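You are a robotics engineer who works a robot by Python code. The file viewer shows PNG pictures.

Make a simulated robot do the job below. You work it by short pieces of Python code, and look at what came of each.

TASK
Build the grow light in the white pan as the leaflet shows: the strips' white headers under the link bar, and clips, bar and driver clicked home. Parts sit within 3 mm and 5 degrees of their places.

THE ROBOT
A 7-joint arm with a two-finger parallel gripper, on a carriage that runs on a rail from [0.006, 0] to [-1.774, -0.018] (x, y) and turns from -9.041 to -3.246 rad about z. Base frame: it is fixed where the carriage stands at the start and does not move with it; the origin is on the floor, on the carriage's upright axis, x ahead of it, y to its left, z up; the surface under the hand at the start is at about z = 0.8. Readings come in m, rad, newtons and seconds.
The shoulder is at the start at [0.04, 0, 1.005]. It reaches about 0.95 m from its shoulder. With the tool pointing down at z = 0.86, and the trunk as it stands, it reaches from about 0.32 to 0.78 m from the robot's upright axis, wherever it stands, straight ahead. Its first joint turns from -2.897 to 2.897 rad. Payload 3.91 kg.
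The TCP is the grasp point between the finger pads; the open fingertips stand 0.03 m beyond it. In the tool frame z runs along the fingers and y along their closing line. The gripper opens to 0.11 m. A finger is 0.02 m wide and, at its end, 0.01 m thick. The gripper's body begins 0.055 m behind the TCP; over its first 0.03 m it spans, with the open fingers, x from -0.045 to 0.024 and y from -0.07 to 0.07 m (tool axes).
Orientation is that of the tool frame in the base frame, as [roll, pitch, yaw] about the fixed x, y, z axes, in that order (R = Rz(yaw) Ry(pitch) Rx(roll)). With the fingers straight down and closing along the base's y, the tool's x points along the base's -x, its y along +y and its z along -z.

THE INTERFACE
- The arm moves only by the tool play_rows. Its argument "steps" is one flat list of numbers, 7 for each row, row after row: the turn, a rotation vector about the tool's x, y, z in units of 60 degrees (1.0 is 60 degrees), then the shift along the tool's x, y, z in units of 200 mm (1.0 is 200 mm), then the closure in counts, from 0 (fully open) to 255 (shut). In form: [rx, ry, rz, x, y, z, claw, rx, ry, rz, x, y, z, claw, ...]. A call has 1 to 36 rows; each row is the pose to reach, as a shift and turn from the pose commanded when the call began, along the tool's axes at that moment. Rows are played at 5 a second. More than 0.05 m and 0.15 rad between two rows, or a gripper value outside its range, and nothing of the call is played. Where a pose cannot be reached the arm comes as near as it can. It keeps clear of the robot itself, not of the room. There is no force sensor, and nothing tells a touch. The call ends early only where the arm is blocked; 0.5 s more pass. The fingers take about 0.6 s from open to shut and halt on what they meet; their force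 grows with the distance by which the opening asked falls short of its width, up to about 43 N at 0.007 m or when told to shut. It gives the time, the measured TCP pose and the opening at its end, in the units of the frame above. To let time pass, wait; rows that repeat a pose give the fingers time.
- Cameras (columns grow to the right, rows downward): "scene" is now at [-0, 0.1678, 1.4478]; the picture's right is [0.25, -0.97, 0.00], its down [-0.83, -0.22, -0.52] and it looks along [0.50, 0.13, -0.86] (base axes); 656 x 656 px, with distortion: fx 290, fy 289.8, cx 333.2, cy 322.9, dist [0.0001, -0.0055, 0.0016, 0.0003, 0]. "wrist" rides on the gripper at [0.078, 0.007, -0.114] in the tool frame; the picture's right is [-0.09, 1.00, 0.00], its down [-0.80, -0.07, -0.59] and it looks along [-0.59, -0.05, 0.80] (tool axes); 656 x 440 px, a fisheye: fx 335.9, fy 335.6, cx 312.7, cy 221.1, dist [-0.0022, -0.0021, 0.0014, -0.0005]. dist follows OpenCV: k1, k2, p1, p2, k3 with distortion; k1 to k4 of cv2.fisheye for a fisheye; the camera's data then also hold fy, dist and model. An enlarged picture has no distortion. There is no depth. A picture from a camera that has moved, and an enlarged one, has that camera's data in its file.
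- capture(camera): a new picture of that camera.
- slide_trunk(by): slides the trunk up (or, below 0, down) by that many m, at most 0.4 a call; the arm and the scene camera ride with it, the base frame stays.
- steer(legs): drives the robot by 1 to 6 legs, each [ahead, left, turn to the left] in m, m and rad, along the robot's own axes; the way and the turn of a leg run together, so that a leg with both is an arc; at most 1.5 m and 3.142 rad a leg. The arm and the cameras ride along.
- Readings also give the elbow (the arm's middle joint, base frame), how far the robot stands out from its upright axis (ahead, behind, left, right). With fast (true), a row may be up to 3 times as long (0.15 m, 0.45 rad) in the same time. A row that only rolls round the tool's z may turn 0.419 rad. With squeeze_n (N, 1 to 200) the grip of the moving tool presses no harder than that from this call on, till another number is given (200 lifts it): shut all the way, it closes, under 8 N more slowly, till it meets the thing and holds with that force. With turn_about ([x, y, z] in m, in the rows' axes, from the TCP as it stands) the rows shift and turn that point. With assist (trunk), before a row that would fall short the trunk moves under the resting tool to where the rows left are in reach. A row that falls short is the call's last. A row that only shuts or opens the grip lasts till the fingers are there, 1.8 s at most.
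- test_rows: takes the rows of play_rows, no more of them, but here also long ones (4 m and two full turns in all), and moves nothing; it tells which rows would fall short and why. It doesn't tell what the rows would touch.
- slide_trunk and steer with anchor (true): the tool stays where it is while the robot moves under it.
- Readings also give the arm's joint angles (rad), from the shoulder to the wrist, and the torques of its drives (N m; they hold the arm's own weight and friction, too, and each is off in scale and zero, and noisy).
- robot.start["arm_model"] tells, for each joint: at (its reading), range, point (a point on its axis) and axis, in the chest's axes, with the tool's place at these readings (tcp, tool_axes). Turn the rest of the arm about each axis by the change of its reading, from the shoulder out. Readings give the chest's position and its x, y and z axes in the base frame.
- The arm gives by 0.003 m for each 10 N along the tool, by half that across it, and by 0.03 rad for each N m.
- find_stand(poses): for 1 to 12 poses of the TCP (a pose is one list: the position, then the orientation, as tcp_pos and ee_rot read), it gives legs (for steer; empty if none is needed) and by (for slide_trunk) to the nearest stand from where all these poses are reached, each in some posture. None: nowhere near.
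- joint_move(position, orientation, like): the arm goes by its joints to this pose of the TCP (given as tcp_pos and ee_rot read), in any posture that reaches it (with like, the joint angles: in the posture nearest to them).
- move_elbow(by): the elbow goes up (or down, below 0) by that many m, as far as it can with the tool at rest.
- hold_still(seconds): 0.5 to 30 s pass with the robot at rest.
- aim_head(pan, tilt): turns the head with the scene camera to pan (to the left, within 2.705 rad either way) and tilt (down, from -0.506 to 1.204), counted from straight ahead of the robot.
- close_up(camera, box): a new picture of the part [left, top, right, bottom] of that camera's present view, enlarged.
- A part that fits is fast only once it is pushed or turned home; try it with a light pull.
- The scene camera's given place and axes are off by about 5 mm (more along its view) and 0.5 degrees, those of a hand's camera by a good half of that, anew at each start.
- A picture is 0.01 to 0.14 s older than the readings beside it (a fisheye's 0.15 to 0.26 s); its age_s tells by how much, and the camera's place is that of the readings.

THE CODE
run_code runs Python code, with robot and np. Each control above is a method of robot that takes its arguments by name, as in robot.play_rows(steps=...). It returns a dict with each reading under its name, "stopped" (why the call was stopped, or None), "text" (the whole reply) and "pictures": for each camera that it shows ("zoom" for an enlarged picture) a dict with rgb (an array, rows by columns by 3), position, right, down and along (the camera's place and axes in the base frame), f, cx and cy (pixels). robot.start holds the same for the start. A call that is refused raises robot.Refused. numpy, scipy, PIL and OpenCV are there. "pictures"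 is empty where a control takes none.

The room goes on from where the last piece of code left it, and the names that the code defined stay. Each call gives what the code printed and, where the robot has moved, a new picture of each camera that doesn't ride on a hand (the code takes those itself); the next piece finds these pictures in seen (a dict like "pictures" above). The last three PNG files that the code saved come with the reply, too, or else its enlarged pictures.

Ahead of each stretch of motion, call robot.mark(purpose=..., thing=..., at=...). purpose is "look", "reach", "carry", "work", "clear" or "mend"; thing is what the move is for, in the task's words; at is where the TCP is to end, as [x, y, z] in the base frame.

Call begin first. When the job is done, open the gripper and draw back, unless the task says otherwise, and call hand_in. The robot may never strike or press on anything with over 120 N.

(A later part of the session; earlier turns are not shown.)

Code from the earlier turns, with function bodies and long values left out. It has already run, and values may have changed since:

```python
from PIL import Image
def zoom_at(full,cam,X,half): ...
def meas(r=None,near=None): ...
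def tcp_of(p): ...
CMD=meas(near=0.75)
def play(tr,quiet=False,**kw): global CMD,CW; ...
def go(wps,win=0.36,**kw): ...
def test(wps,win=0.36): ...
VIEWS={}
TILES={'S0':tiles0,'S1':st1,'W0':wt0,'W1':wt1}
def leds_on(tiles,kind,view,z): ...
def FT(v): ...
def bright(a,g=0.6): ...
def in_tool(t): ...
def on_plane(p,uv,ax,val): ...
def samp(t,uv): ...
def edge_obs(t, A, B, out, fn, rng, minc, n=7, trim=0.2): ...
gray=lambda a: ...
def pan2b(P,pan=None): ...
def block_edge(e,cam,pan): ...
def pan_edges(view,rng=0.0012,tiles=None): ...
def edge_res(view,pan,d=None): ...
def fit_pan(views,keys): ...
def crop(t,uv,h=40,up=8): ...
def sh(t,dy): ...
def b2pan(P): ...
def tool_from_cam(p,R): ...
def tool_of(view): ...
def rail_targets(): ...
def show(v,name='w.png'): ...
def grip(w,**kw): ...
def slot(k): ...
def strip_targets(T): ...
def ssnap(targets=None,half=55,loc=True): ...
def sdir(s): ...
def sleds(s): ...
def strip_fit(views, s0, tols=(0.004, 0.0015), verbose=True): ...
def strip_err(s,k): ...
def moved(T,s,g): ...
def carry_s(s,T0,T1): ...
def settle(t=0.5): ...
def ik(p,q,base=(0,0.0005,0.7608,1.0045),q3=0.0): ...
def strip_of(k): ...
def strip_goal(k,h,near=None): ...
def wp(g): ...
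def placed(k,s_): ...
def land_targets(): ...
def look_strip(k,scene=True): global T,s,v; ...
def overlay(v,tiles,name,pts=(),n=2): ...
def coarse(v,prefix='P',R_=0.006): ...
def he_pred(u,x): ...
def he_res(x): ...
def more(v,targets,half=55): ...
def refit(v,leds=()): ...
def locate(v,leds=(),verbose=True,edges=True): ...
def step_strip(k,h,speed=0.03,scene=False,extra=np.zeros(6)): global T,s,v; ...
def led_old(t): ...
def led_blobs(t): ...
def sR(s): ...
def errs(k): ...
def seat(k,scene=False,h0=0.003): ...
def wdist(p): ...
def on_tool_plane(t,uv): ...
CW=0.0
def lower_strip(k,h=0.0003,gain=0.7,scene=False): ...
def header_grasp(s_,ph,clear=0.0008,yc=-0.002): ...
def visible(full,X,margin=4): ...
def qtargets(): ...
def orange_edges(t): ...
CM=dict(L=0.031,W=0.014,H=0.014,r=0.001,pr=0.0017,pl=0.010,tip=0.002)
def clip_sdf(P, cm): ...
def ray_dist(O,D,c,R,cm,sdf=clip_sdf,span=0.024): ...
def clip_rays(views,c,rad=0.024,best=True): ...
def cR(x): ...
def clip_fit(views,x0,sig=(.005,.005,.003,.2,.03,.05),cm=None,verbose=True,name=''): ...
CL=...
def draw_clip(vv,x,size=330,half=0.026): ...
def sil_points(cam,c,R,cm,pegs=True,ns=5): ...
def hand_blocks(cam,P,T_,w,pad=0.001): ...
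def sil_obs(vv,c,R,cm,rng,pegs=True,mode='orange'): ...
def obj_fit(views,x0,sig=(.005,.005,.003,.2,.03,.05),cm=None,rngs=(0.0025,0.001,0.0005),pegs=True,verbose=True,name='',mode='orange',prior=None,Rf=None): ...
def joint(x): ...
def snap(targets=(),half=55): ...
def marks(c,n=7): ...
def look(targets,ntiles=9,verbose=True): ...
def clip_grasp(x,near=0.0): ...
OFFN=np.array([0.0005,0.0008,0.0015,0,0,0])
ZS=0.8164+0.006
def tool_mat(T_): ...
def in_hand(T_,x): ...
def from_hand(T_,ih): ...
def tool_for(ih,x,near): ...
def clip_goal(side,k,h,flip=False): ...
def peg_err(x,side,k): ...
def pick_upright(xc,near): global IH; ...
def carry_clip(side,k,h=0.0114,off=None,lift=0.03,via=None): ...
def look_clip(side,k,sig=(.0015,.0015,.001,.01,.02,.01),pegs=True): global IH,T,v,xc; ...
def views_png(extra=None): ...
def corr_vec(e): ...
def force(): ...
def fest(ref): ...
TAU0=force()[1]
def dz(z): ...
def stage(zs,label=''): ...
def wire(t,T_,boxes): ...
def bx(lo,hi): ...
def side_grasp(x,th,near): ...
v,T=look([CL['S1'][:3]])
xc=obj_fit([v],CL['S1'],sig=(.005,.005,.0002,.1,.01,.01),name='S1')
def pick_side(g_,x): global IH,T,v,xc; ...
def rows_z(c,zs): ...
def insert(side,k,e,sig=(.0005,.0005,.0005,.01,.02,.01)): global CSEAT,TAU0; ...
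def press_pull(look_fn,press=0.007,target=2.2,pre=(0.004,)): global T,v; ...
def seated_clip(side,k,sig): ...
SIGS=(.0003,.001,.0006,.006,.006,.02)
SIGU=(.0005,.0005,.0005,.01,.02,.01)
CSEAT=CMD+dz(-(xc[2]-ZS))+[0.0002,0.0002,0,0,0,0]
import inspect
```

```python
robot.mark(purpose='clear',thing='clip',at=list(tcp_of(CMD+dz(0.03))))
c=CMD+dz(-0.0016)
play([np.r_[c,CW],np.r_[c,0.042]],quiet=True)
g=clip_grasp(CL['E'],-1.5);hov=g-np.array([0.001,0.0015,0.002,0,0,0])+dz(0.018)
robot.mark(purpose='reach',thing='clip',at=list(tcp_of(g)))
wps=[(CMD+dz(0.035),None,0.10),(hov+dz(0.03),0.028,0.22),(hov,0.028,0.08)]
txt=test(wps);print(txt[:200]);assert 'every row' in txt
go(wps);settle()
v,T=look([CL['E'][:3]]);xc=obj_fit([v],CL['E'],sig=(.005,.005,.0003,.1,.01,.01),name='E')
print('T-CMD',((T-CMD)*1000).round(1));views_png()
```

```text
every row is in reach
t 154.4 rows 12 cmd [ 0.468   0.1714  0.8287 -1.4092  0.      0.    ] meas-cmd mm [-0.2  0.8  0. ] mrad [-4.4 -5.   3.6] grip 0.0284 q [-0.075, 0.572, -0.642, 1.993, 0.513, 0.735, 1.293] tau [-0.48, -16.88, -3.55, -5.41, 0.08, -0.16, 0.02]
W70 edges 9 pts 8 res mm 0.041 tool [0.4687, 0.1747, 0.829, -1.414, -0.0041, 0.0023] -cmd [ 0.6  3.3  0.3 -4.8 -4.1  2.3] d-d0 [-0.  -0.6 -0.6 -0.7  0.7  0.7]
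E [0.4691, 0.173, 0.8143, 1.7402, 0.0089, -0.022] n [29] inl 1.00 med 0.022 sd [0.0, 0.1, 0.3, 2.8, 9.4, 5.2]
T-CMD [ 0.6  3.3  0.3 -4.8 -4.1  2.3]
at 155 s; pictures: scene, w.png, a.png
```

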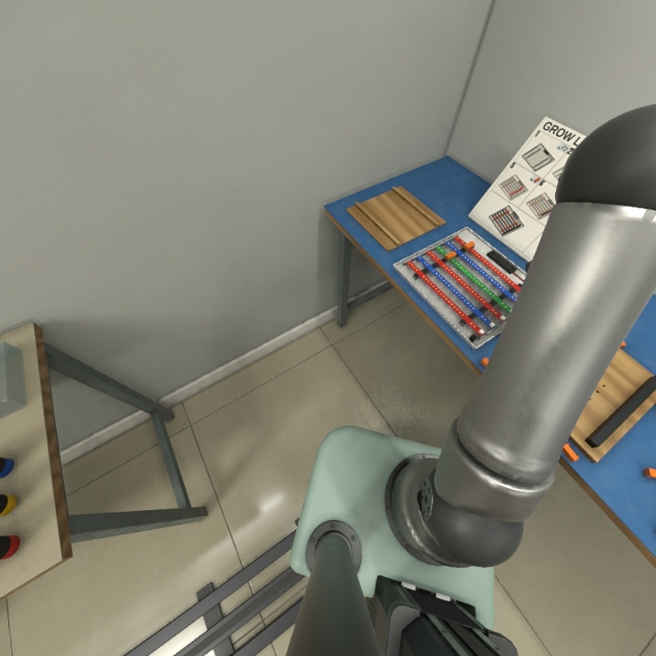

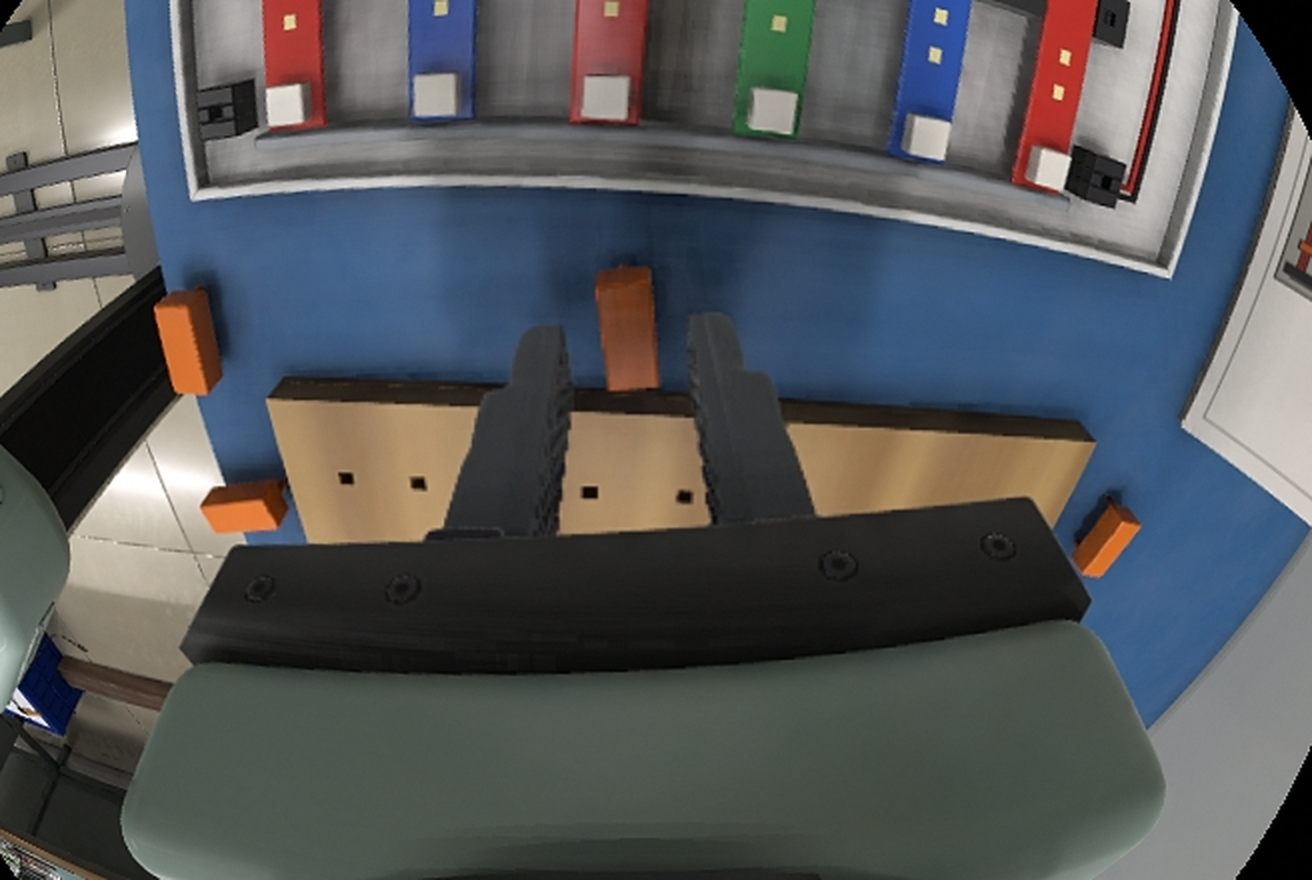

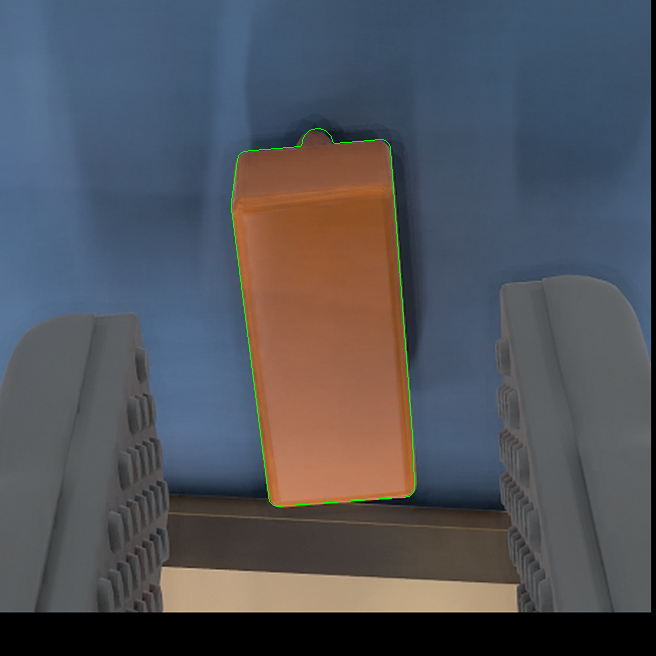

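```python
ok=pick_upright(xc,-1.5);assert ok
FLIP=False;NEAR=0.0
carry_clip(1,1,lift=0.035)
e=look_clip(1,1);print('T-CMD',((T-CMD)*1000).round(1));views_png()
```

```text
grip 0.013
W71 edges 16 pts 74 res mm 0.026 tool [0.5314, 0.4616, 0.8336, 0.014, 0.0035, 0.0002] -cmd [-0.7  1.5  2.9  2.   3.5  0.2] d-d0 [ 0.2 -0.6  0.4 -0.8 -2.6 -0. ]
  clip [0.5307, 0.4616, 0.8349, 0.0158, 0.0035, -0.0063] n [13] inl 0.85 med 0.088 sd [0.3, 0.1, 0.5, 9.3, 18.1, 8.9]
  in hand mm [ 0.69 -0.03 -1.3 ] tau [-0.67, -25.03, -2.59, -7.6, 0.0, -0.08, 0.05]
  pegs (u,v,height over holes) mm [[-1.93, 0.55, 4.21], [-1.93, 0.65, 4.13]] body over seat 12.47 tilt [ 3. -6.]
T-CMD [-0.7  1.5  2.9  2.   3.5  0.2]
at 160 s; pictures: scene, w.png, a.png
```

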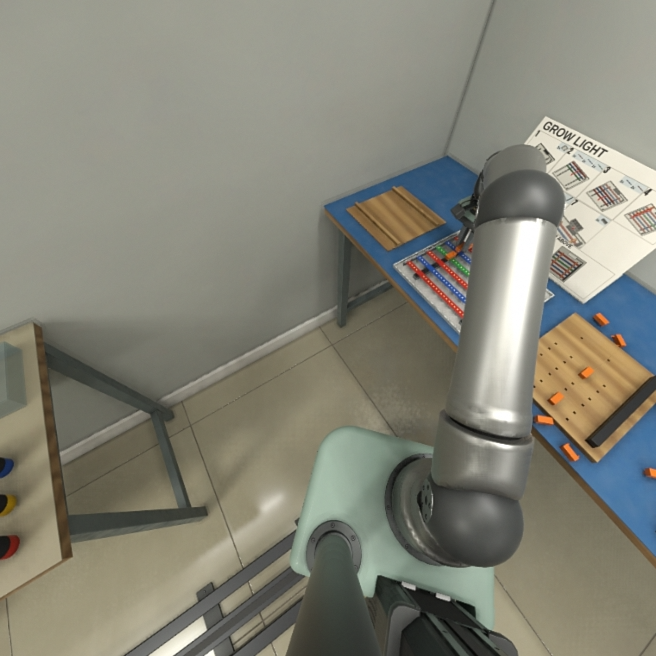

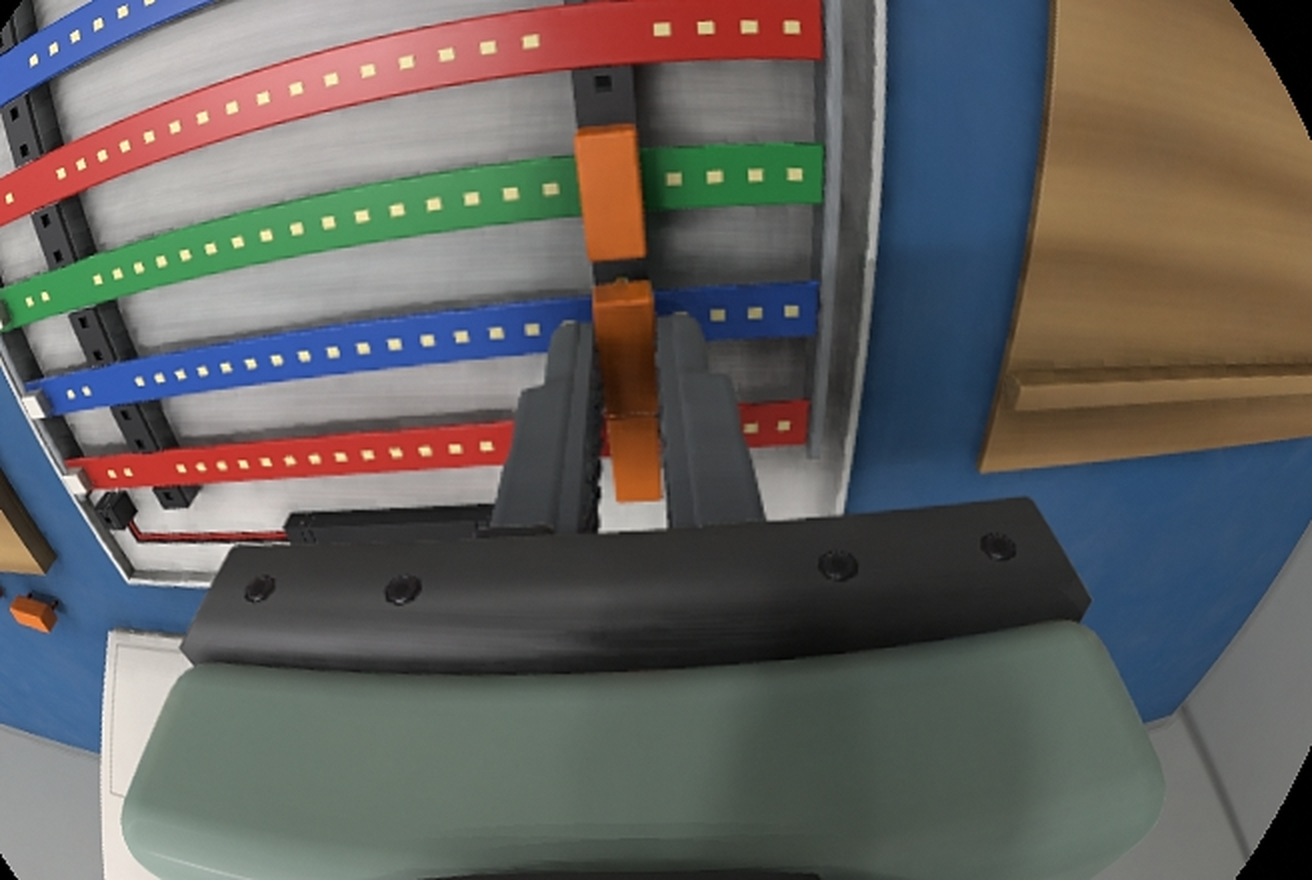

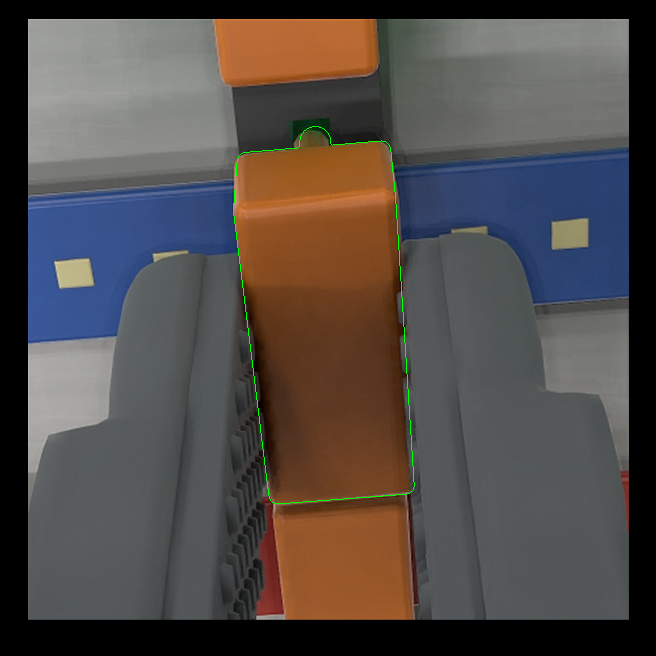

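```python
def enter(side,k,e,sig=SIGU):
    global TAU0,CSEAT
    TAU0=force()[1];d,hh=corr_vec(e);c=CMD+d;CSEAT=c+dz(-(xc[2]-ZS))
    robot.mark(purpose='work',thing='clip',at=list(tcp_of(CSEAT)))
    play(rows_z(CSEAT,(0.0102,0.0068)),quiet=True);F1=fest(TAU0);settle();F=(F1+fest(TAU0))/2
    e2=look_clip(side,k,sig=sig,pegs=False);print('  force',F,'T-CMD',((T-CMD)*1000).round(1))
    return e2,F
def press_pull(look_fn,press=0.007,target=2.1,pre=(0.004,),cap=1.5,need=1.3):
    global v,T
    play(rows_z(CSEAT,tuple(pre)+(0.0005,-press/2,-press,-press)),quiet=True);Fp=fest(TAU0);kk=max(-Fp[2]/(press*1000+0.5),1.5)
    z=-0.0006;play(rows_z(CSEAT,(-press/2,-0.0015,z)),quiet=True);F1=fest(TAU0);settle();F=(F1+fest(TAU0))/2
    e_=look_fn();z_ref=T[2];print('  press',Fp,'k %.1f N/mm'%kk,'eased',F)
    if e_ is False: return 'not seated'
    for it in range(3):
        step=float(np.clip((target-F[2])/kk,0.3,cap))/1000;z+=step
        play(rows_z(CSEAT,(z,)),quiet=True);F1=fest(TAU0);settle();F=(F1+fest(TAU0))/2
        v,T=look([CMD[:3]],ntiles=5,verbose=False);rise=(T[2]-z_ref)*1000
        print('  pull cmd %.1f'%(z*1000),'force',F.round(1),'rise %.2f'%rise,'xy',(T[:2]*1000).round(1))
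        if rise>0.45: return False
        if F[2]>need: return True
    return None
e2,F=enter(1,1,e);views_png()
```

```text
W72 edges 16 pts 66 res mm 0.019 tool [0.5332, 0.4617, 0.8274, 0.0138, 0.0045, -0.0006] -cmd [-0.8  2.1  2.4  4.5  4.5 -0.6] d-d0 [-0.2 -0.8  0.2 -0.2 -1.4 -0.7]
  clip [0.5325, 0.4617, 0.8288, 0.0185, 0.0061, -0.014] n [13] inl 0.85 med 0.061 sd [0.2, 0.1, 0.4, 8.8, 16.5, 9.1]
  in hand mm [ 0.7   0.03 -1.42] tau [-1.08, -25.31, -2.2, -7.74, 0.08, -0.07, 0.05]
  pegs (u,v,height over holes) mm [[-0.13, 0.48, -1.81], [-0.13, 0.65, -1.97]] body over seat 6.41 tilt [  6. -14.]
  force [-0.25  0.35  0.  ] T-CMD [-0.8  2.1  2.4  4.5  4.5 -0.6]
at 161 s; pictures: scene, w.png, a.png
```

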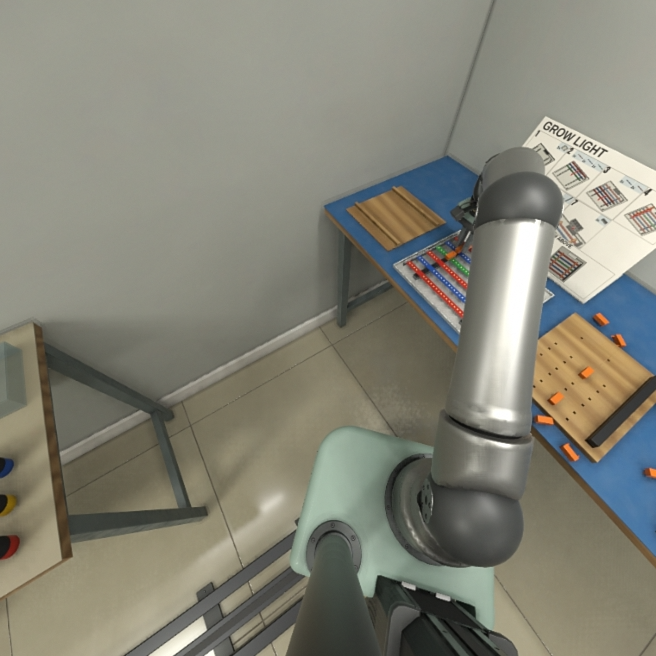

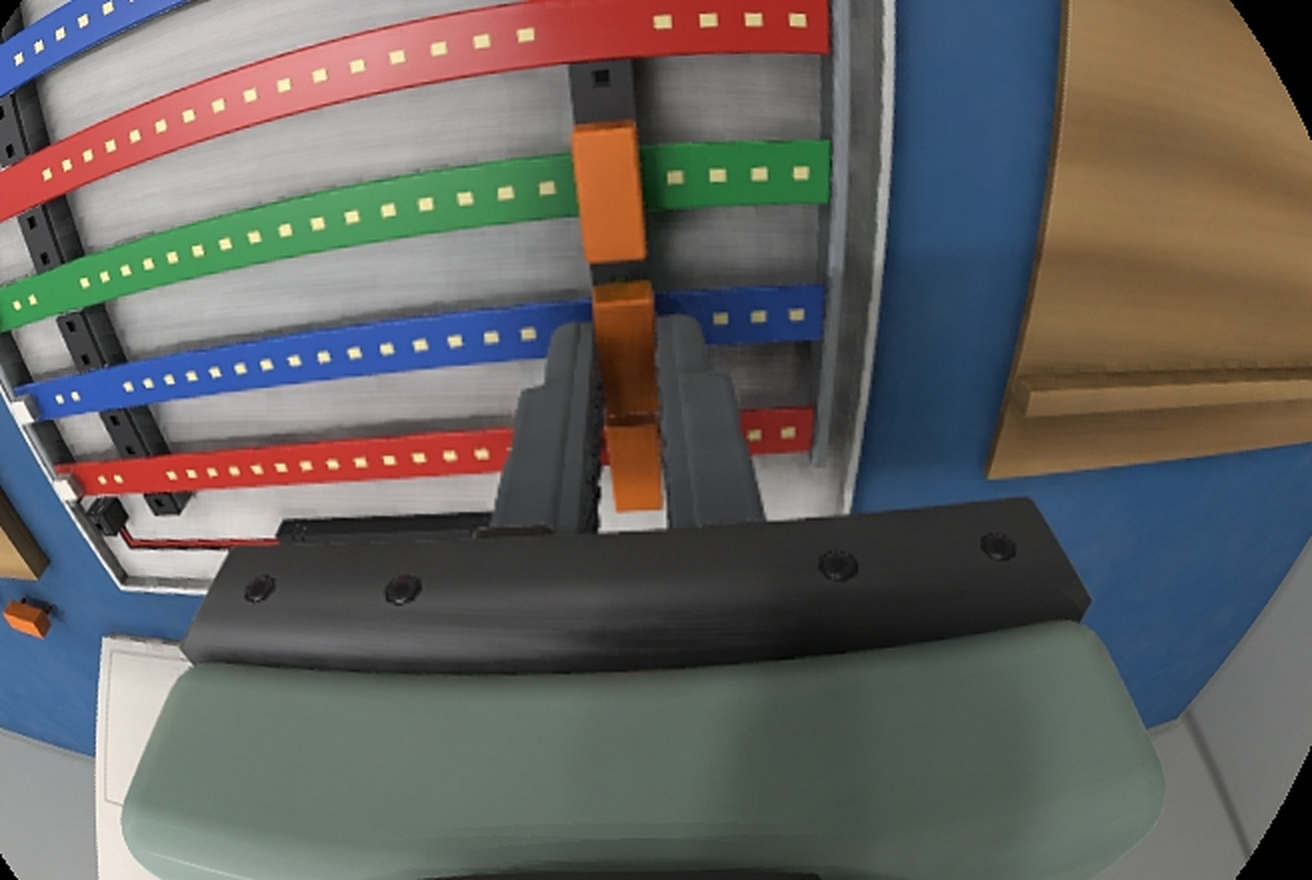

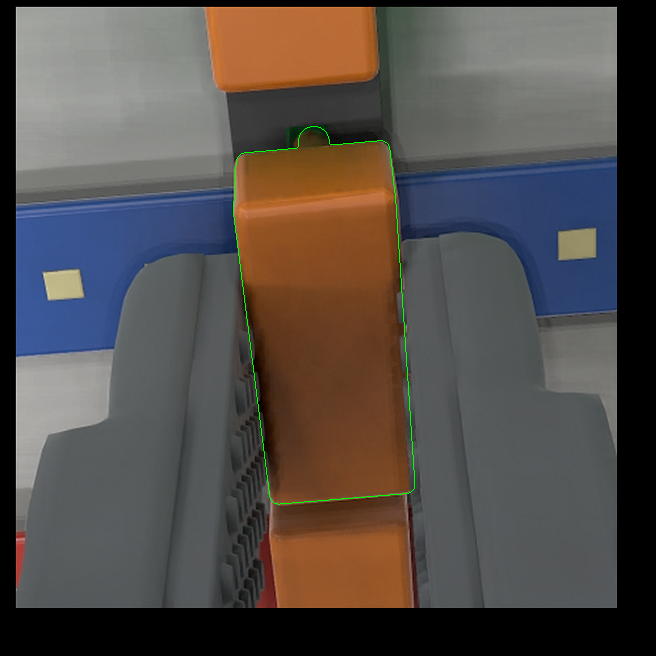

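```python
def home(side,k,e2,sig=SIGU,**kw):
    global CSEAT
    d,hh=corr_vec(e2);d[3]=0
    CSEAT=CMD+d*0.8+dz(-(xc[2]-ZS))
    return press_pull(lambda:seated_clip(side,k,sig),**kw)
res=home(1,1,e2);print(res);views_png()
```

```text
W73 edges 16 pts 65 res mm 0.021 tool [0.5331, 0.461, 0.8215, 0.0125, 0.004, 0.0012] -cmd [-1.   1.9  3.5  3.3  4.   1.2] d-d0 [-0.3 -0.1  0.8 -0.5 -1.7 -1.2]
  clip [0.5324, 0.461, 0.8229, 0.0192, 0.0129, -0.0175] n [13] inl 0.92 med 0.038 sd [0.2, 0.1, 0.3, 8.6, 15.8, 8.7]
  in hand mm [ 0.69 -0.   -1.4 ] tau [-0.45, -23.31, -2.54, -6.81, -0.1, 0.0, 0.02]
  pegs (u,v,height over holes) mm [[-0.34, -0.29, -7.59], [-0.34, -0.11, -7.91]] body over seat 0.55 tilt [ 13. -17.]
  press [  3.4  -0.2 -13.8] k 1.8 N/mm eased [ 0.   -0.6  -1.95]
  pull cmd 0.9 force [ 0.6 -0.9 -0.2] rise -0.01 xy [533.1 461. ]
  pull cmd 2.2 force [ 1.7 -2.   4.1] rise -0.03 xy [533.1 461. ]
True
at 166 s; pictures: scene, w.png, a.png
```

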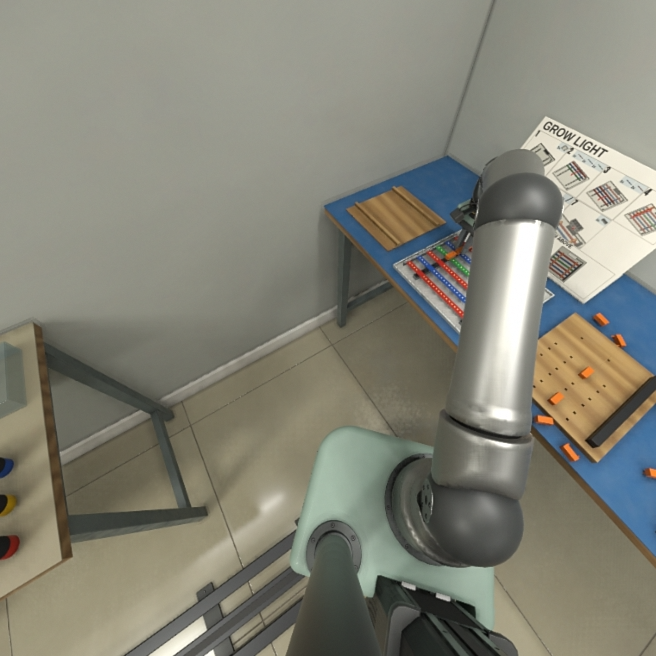

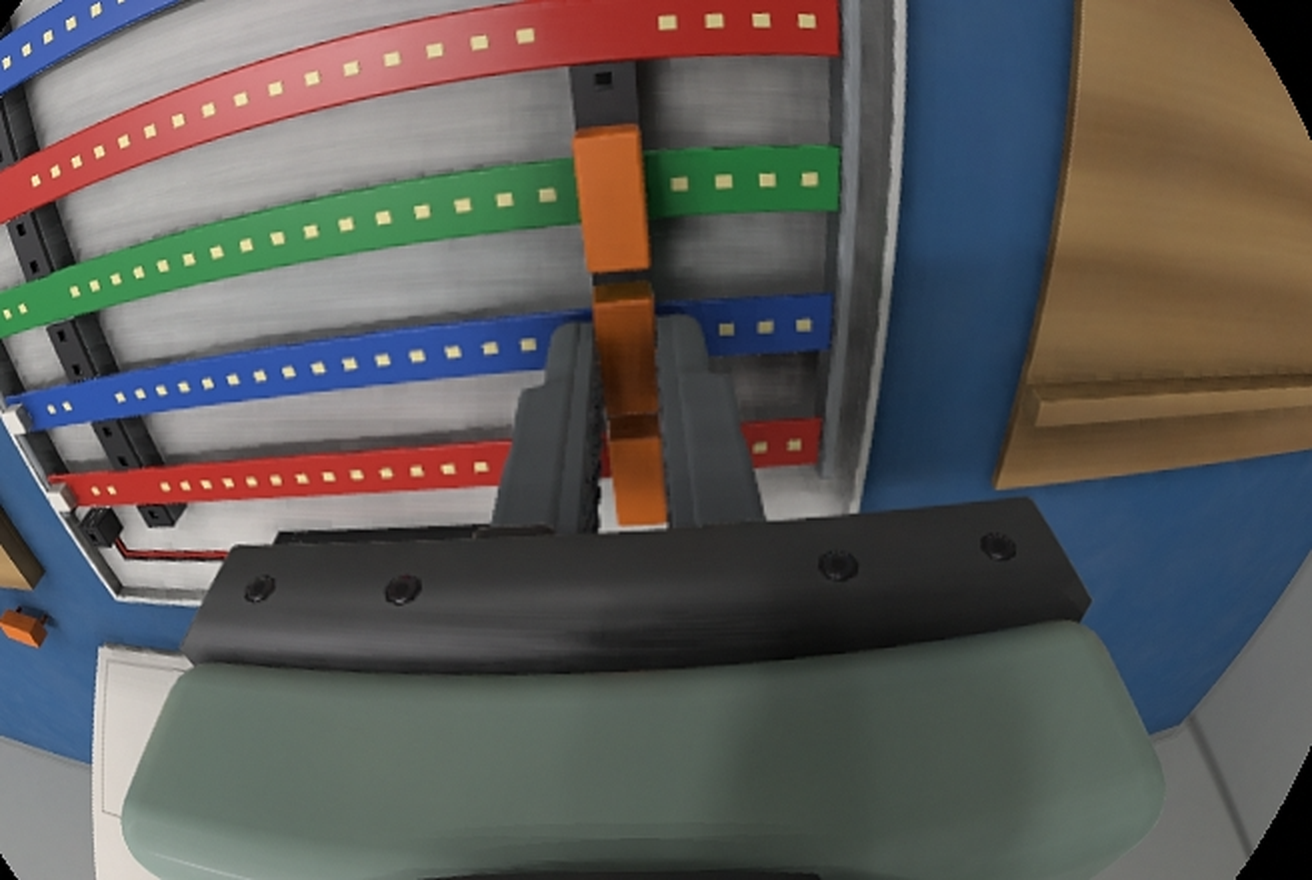

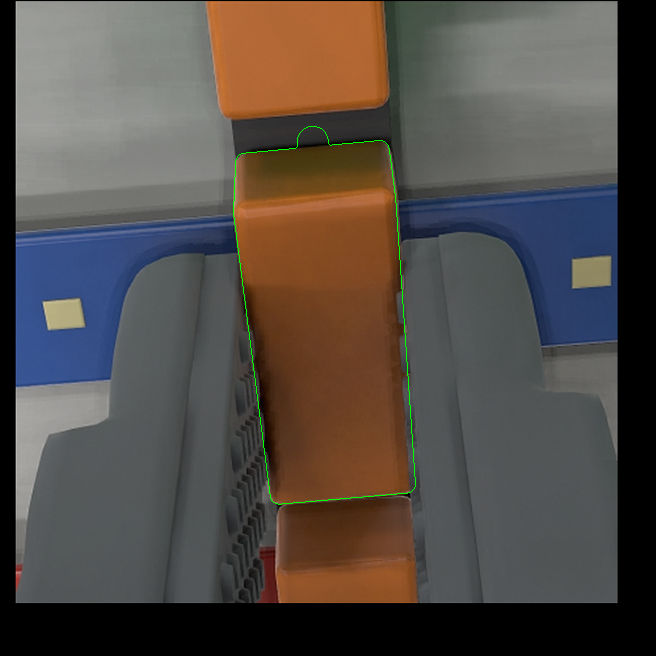

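```python
def press_pull(look_fn,press=0.007,target=2.1,pre=(0.004,),cap=(1.6,0.8,0.7,0.6),need=1.3):
    global v,T
    play(rows_z(CSEAT,tuple(pre)+(0.0005,-press/2,-press,-press)),quiet=True);Fp=fest(TAU0);kk=max(-Fp[2]/(press*1000+0.5),1.8)
    z=-0.0006;play(rows_z(CSEAT,(-press/2,-0.0015,z)),quiet=True);F1=fest(TAU0);settle();F=(F1+fest(TAU0))/2
    e_=look_fn();z_ref=T[2];print('  press',Fp,'k %.1f N/mm'%kk,'eased',F)
    if e_ is False: return 'not seated'
    for cp in cap:
        step=float(np.clip((target-F[2])/kk,0.3,cp))/1000;z+=step
        play(rows_z(CSEAT,(z,)),quiet=True);F1=fest(TAU0);settle();F=(F1+fest(TAU0))/2
        v,T=look([CMD[:3]],ntiles=5,verbose=False);rise=(T[2]-z_ref)*1000
        print('  pull cmd %.1f'%(z*1000),'force',F.round(1),'rise %.2f'%rise,'xy',(T[:2]*1000).round(1))
        if rise>0.45: return False
        if F[2]>need: return True
    return None
def next_clip(key,near,ease=0.0015,op=0.028,rel=0.026,off=None,pegs=True,up=0.035,via=None,h=0.018):
    global v,T,xc
    robot.mark(purpose='clear',thing='clip',at=list(tcp_of(CMD+dz(0.03))))
    g=clip_grasp(CL[key],near);hov=g-(np.array([0.0005,0.0015,0.001,0,0,0]) if off is None else off)+dz(h)
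    c=CMD+dz(-ease)
    wps=[(c+dz(up),None,0.10)]+(via or [])+[(hov+dz(0.03),op,0.22),(hov,op,0.08)]
    txt=test(wps);assert 'every row' in txt,txt
    play([np.r_[c,CW],np.r_[c,rel]],quiet=True)
    robot.mark(purpose='reach',thing='clip',at=list(tcp_of(g)))
    go(wps,quiet=True);settle()
    v,T=look([CL[key][:3]]);xc=obj_fit([v],CL[key],sig=(.005,.005,.0003,.1,.01,.01),name=key,pegs=pegs)
    print('T-CMD',((T-CMD)*1000).round(1));views_png()
next_clip('A',-1.5,ease=0.0018)
```

```text
W76 edges 0 pts 8 res mm 0.016 tool [0.3357, 0.1663, 0.8317, -1.6007, -0.0001, -0.0024] -cmd [ 2.   3.9  1.9  0.7 -0.1 -2.4] d-d0 [ 0.9  1.1  0.8 -0.4 -1.1  0.6]
A [0.3341, 0.1646, 0.8146, 1.5347, 0.0075, 0.0149] n [29] inl 1.00 med 0.057 sd [0.0, 0.1, 0.2, 3.5, 9.5, 8.3]
T-CMD [ 2.   3.9  1.9  0.7 -0.1 -2.4]
at 170 s; pictures: scene, w.png, a.png
```

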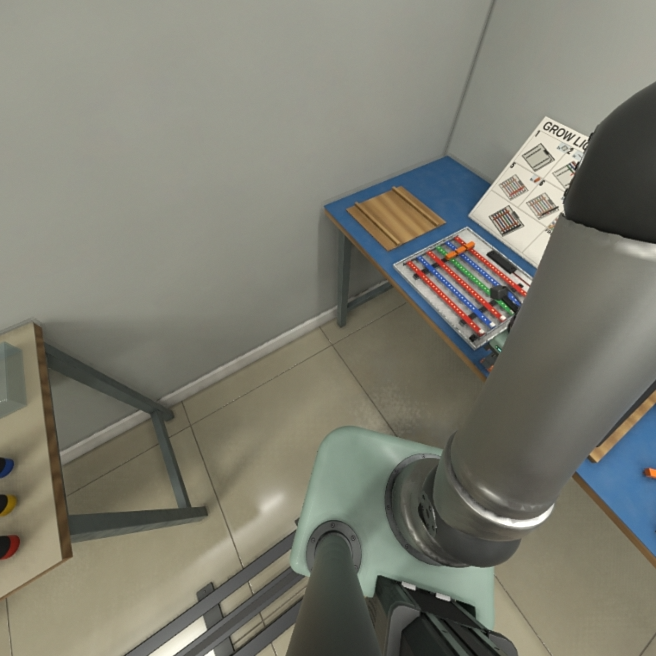

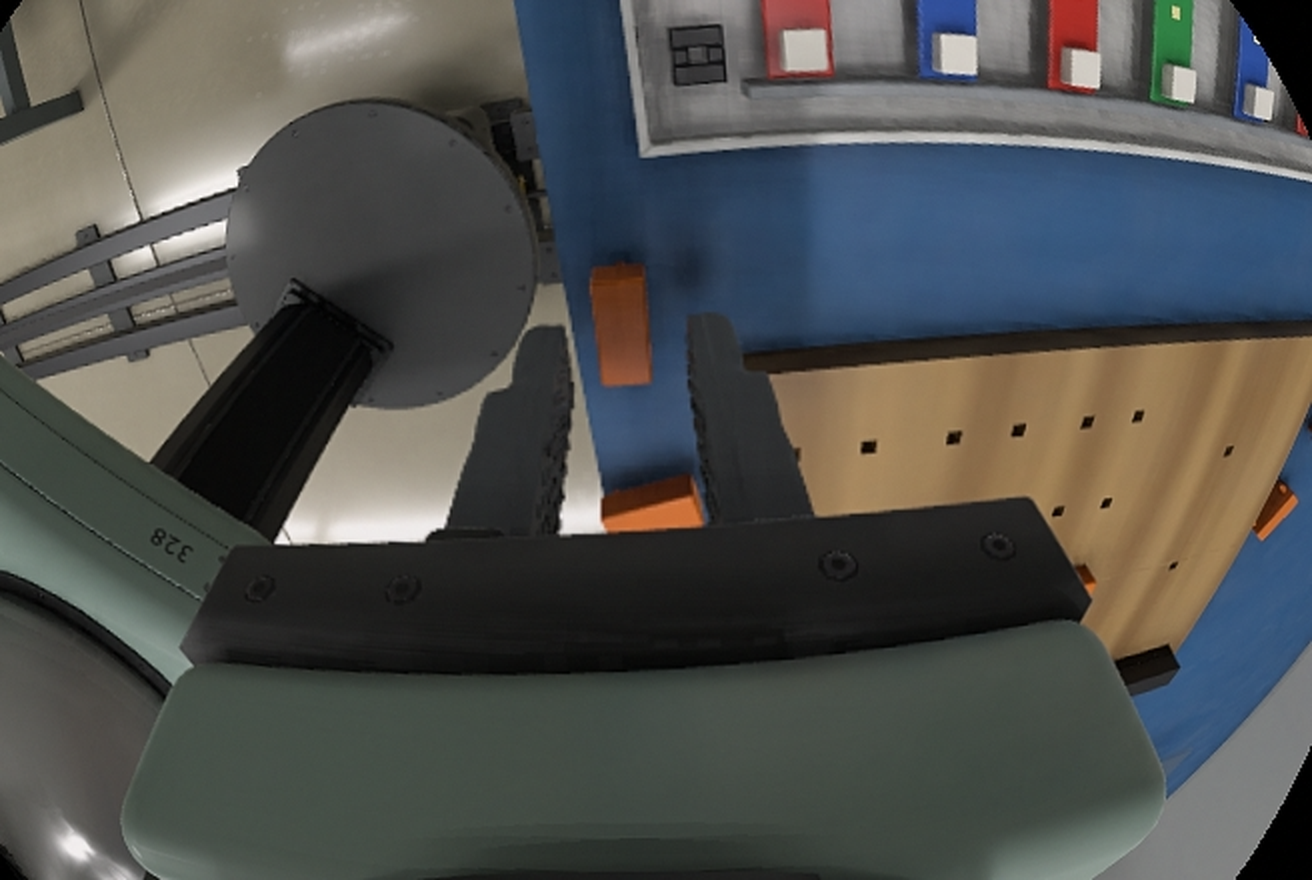

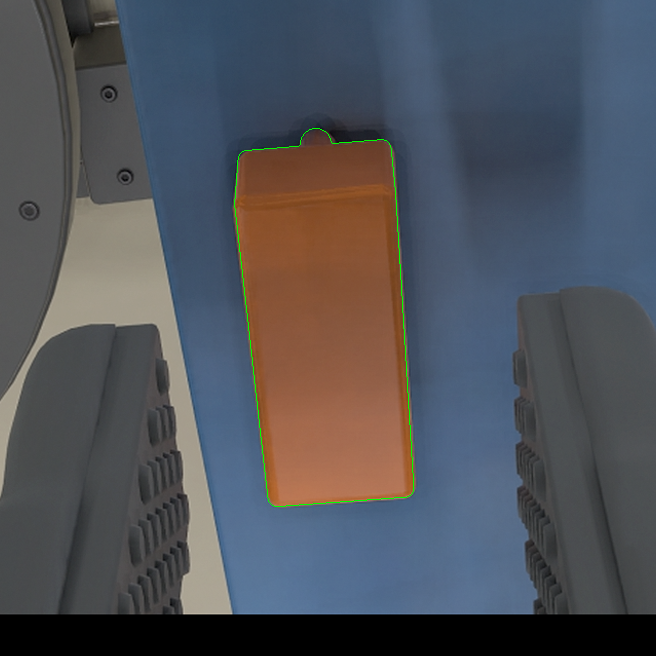

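```python
def place_upright(side,k,near,off,lift=0.035,via=None,nr=0.0):
    global FLIP,NEAR
    ok=pick_upright(xc,near);assert ok
    FLIP=False;NEAR=nr
    carry_clip(side,k,lift=lift,off=np.r_[np.array(off)/1000,0,0,0],via=via)
    e=look_clip(side,k);print('T-CMD',((T-CMD)*1000).round(1))
    if np.abs(e[:,:2]).max()>4 or not 1.0<e[:,2].mean()<6.5: views_png();return 'check'
    e2,F=enter(side,k,e)
    if np.abs(e2[:,:2]).max()>1.0 or F[2]<-3 or e2[:,2].max()>-0.7: views_png();return 'check2',e2
    res=home(side,k,e2);views_png();return res
res=place_upright(1,3,-1.5,(-0.3,1.8,2.4));print(res)
```

```text
grip 0.0126
W77 edges 19 pts 74 res mm 0.048 tool [0.4571, 0.4608, 0.8324, 0.0123, 0.0067, 0.0033] -cmd [0.2 2.6 2.6 0.3 6.7 3.3] d-d0 [-0.7 -0.8 -0.   0.7 -3.3  0.1]
  clip [0.4572, 0.4607, 0.8353, 0.0084, -0.0108, 0.0091] n [13] inl 0.92 med 0.029 sd [0.3, 0.1, 0.5, 8.8, 17.5, 8.7]
  in hand mm [-0.16 -0.04 -2.91] tau [-0.81, -22.81, -2.38, -7.3, 0.01, -0.06, 0.07]
  pegs (u,v,height over holes) mm [[0.84, 0.89, 4.5], [0.84, 0.8, 4.77]] body over seat 12.93 tilt [-11.   9.]
T-CMD [0.2 2.6 2.6 0.3 6.7 3.3]
W78 edges 20 pts 70 res mm 0.051 tool [0.4561, 0.4591, 0.8265, 0.0116, 0.0062, 0.0029] -cmd [ 0.1  1.7  2.9 -2.7  6.2  2.9] d-d0 [-0.6 -1.4 -0.2  0.8 -1.8  0.4]
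  clip [0.4564, 0.459, 0.8292, 0.009, -0.0045, 0.0106] n [10] inl 1.00 med 0.023 sd [0.2, 0.1, 0.4, 8.7, 15.9, 9.0]
  in hand mm [-0.24 -0.06 -2.7 ] tau [-0.56, -21.92, -2.3, -6.92, 0.07, -0.14, 0.01]
  pegs (u,v,height over holes) mm [[-0.15, -0.81, -1.51], [-0.15, -0.88, -1.4]] body over seat 6.85 tilt [-4. 11.]
  force [ 0.15  0.   -0.9 ] T-CMD [ 0.1  1.7  2.9 -2.7  6.2  2.9]
W79 edges 17 pts 68 res mm 0.050 tool [0.4561, 0.4598, 0.8201, 0.0128, 0.0088, 0.0038] -cmd [-0.   1.7  3.8 -1.6  8.8  3.8] d-d0 [ 0.4 -0.7  0.1  0.6 -2.9  0.2]
  clip [0.4564, 0.4598, 0.8228, 0.0089, -0.007, 0.0133] n [10] inl 1.00 med 0.022 sd [0.2, 0.1, 0.4, 8.6, 15.7, 9.0]
  in hand mm [-0.26  0.01 -2.7 ] tau [-0.57, -20.62, -2.05, -5.25, 0.0, 0.6, 0.09]
  pegs (u,v,height over holes) mm [[-0.11, -0.02, -8.01], [-0.11, -0.1, -7.84]] body over seat 0.37 tilt [-7. 13.]
  press [ -0.4  -0.7 -16.5] k 2.2 N/mm eased [-2.2 -2.  -2.4]
  pull cmd 1.0 force [-1.  -3.2 -0.1] rise 0.01 xy [456.1 459.8]
  pull cmd 1.8 force [-2.3 -2.6 -0.7] rise 0.02 xy [456.1 459.8]
  pull cmd 2.5 force [-2.8 -2.9  1.8] rise -0.00 xy [456.1 459.8]
True
at 182 s; pictures: scene, w.png, a.png
```

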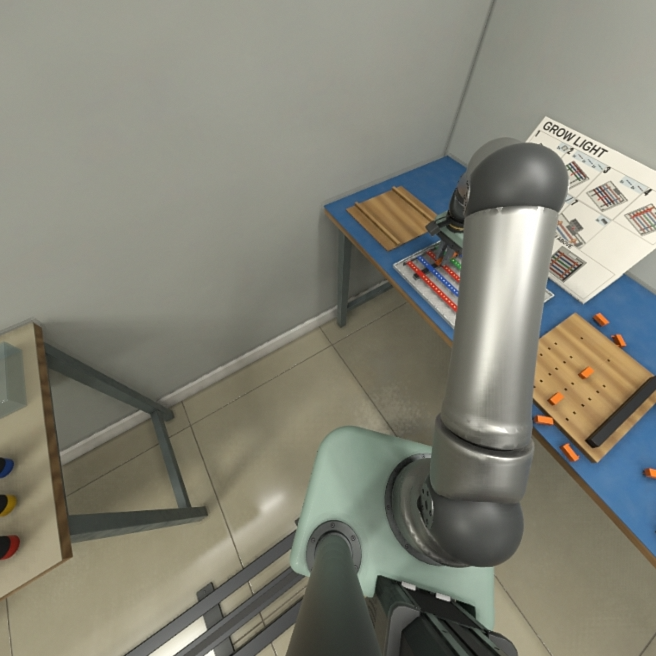

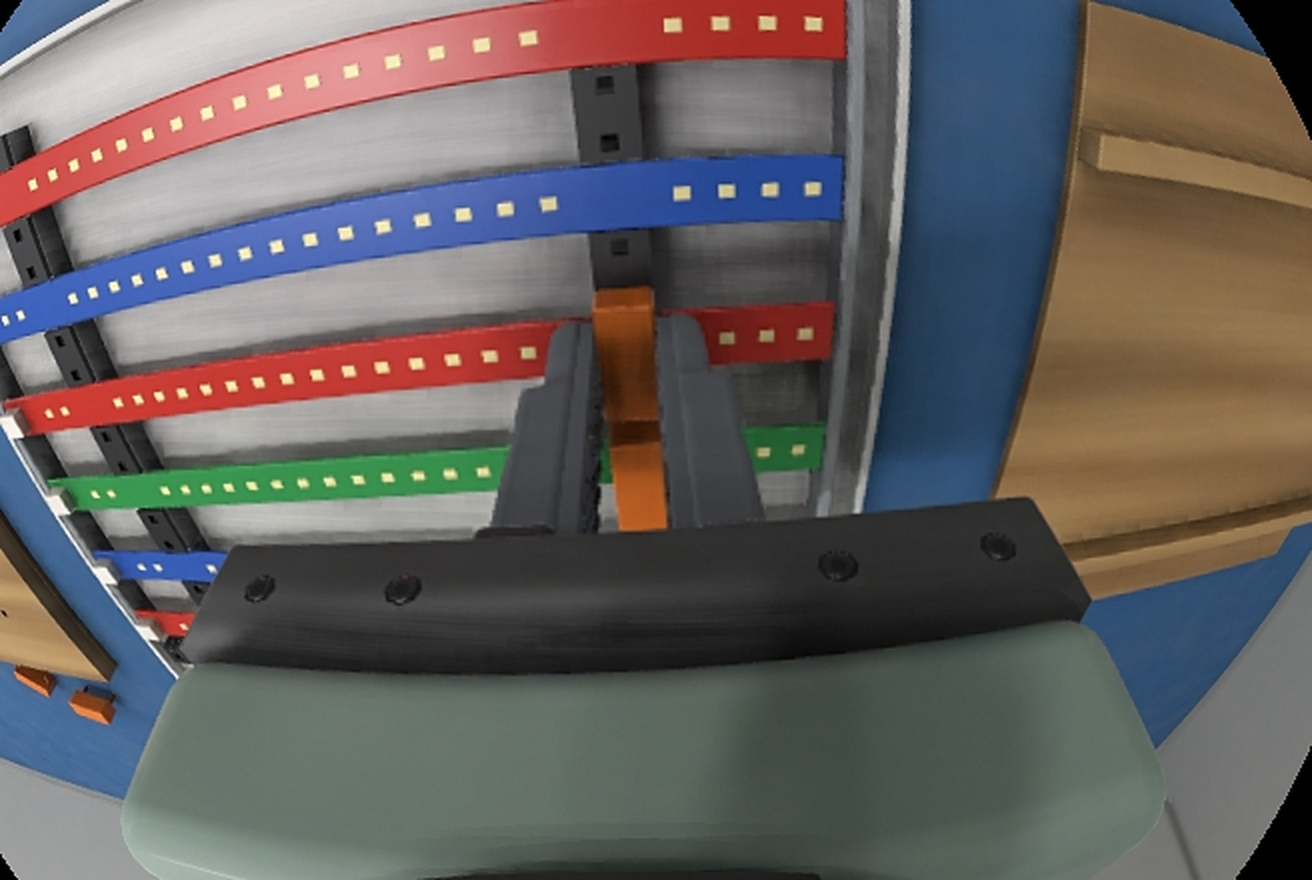

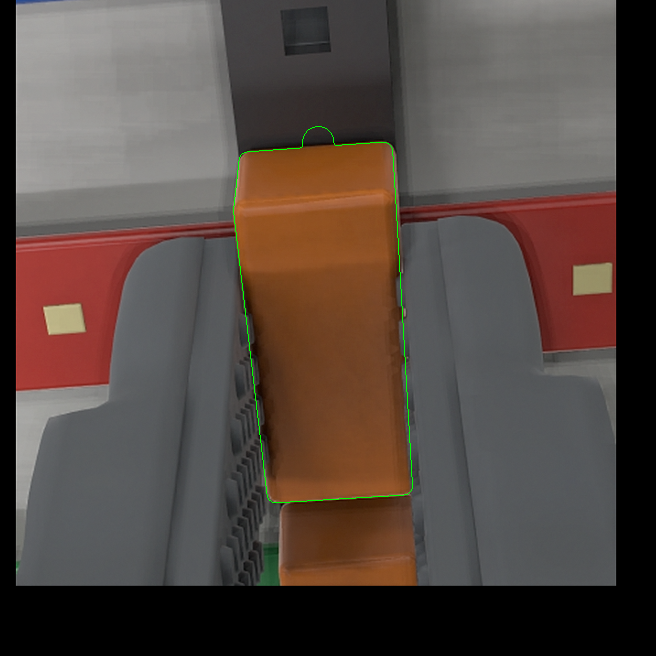

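```python
next_clip('F',1.4,ease=0.0014,off=np.array([0.0,0.0005,0.001,0,0,0]))
```

```text
W83 edges 0 pts 15 res mm 0.016 tool [0.6748, 0.1003, 0.8297, 1.3972, -0.0009, -0.0033] -cmd [ 0.7  0.9 -0.2 -1.3 -0.9 -3.3] d-d0 [ 0.5 -0.1  0.2  0.   0.7 -0.3]
F [0.6743, 0.0996, 0.8144, 1.3862, -0.0059, 0.0284] n [29] inl 1.00 med 0.023 sd [0.0, 0.1, 0.3, 2.7, 9.5, 5.3]
T-CMD [ 0.7  0.9 -0.2 -1.3 -0.9 -3.3]
at 187 s; pictures: scene, w.png, a.png
```

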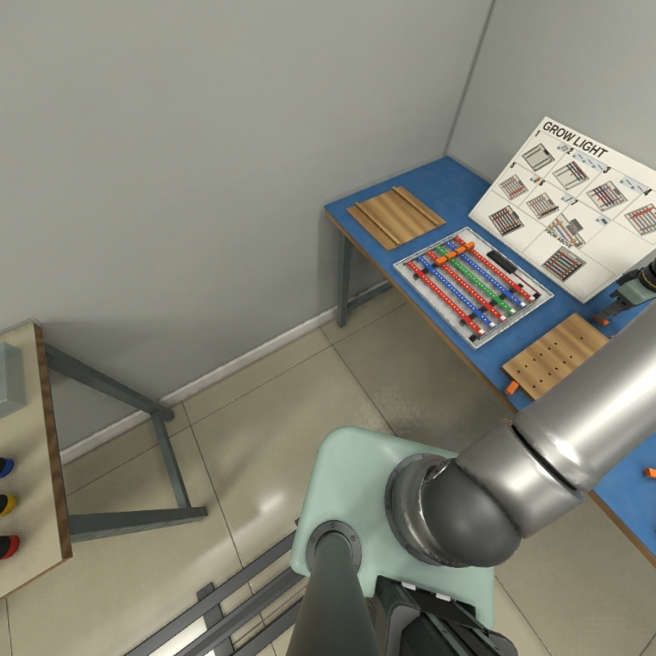

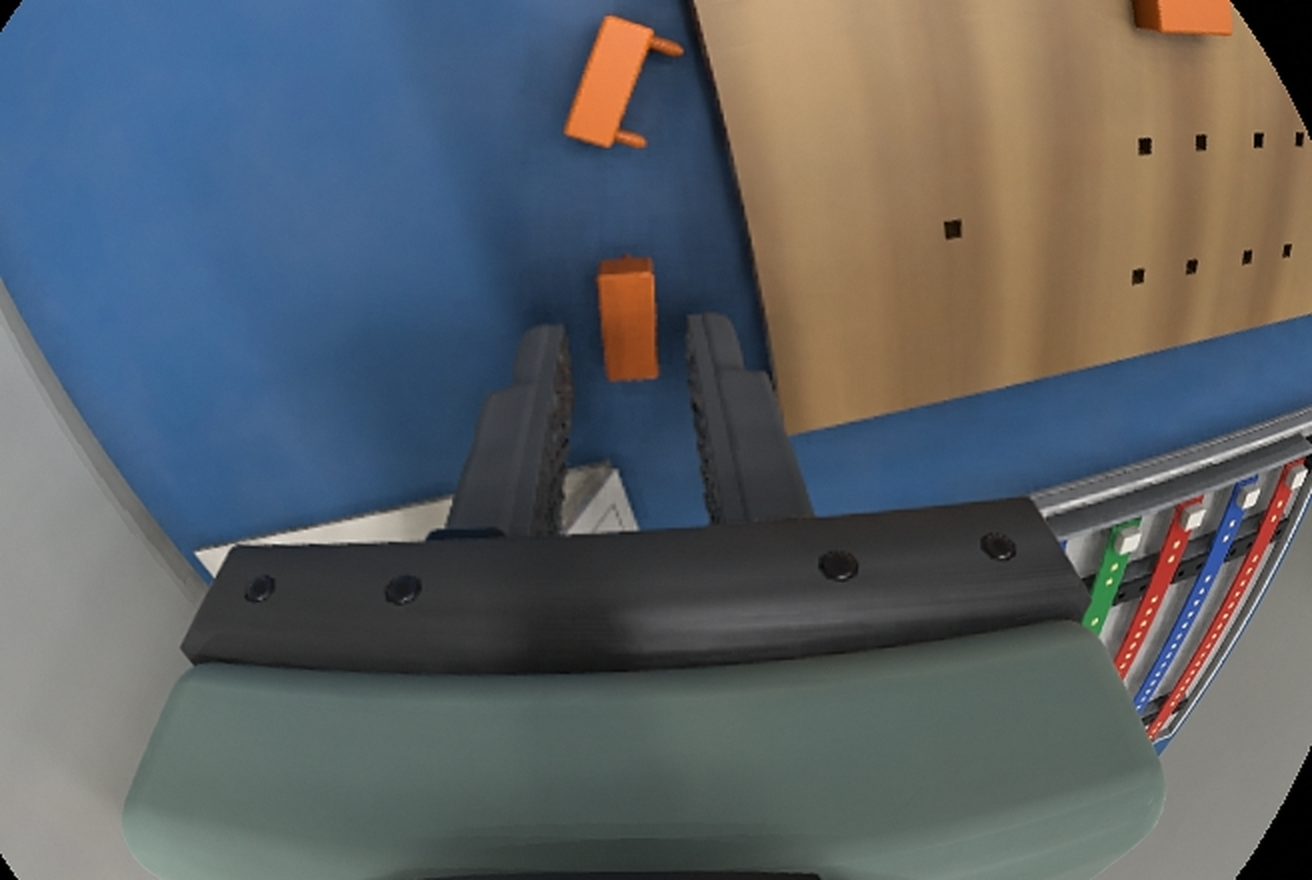

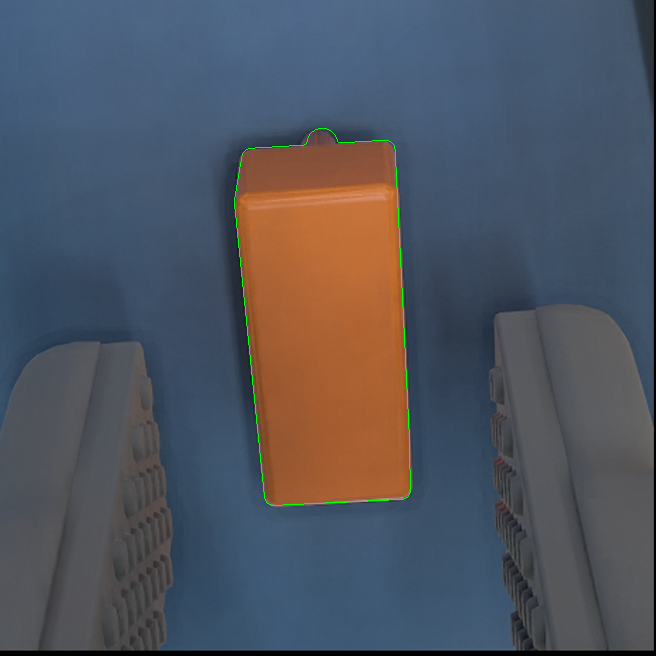

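```python
xF=xc.copy();vF=v;TF=T.copy()
TILES[v].append(zoom_at(VIEWS[v]['full'],'wrist',CL['S2'][:3],55))
x2=obj_fit([v],CL['S2'],sig=(.005,.005,.0003,.1,.01,.02),name='S2');print(CL['S2'])
full=robot.capture(camera='scene')['pictures']['scene']
a=robot.close_up(camera='scene',box=[535,205,605,285])['pictures']['zoom']
b=robot.close_up(camera='scene',box=[480,175,565,245])['pictures']['zoom']
Image.fromarray(a['rgb']).save('l1.png');Image.fromarray(b['rgb']).save('l2.png')
Image.fromarray(draw_clip(v,x2,size=656,half=0.03)).save('a.png')
```

```text
S2 [0.6635, 0.0385, 0.8072, 0.9705, -0.0057, 1.5634] n [38] inl 0.92 med 0.041 sd [0.1, 0.1, 0.2, 3.7, 8.1, 18.7]
[ 0.66371926  0.03840864  0.80693687  0.96525333 -0.00297881  1.55948018]
at 187 s; pictures: l1.png, l2.png, a.png
```

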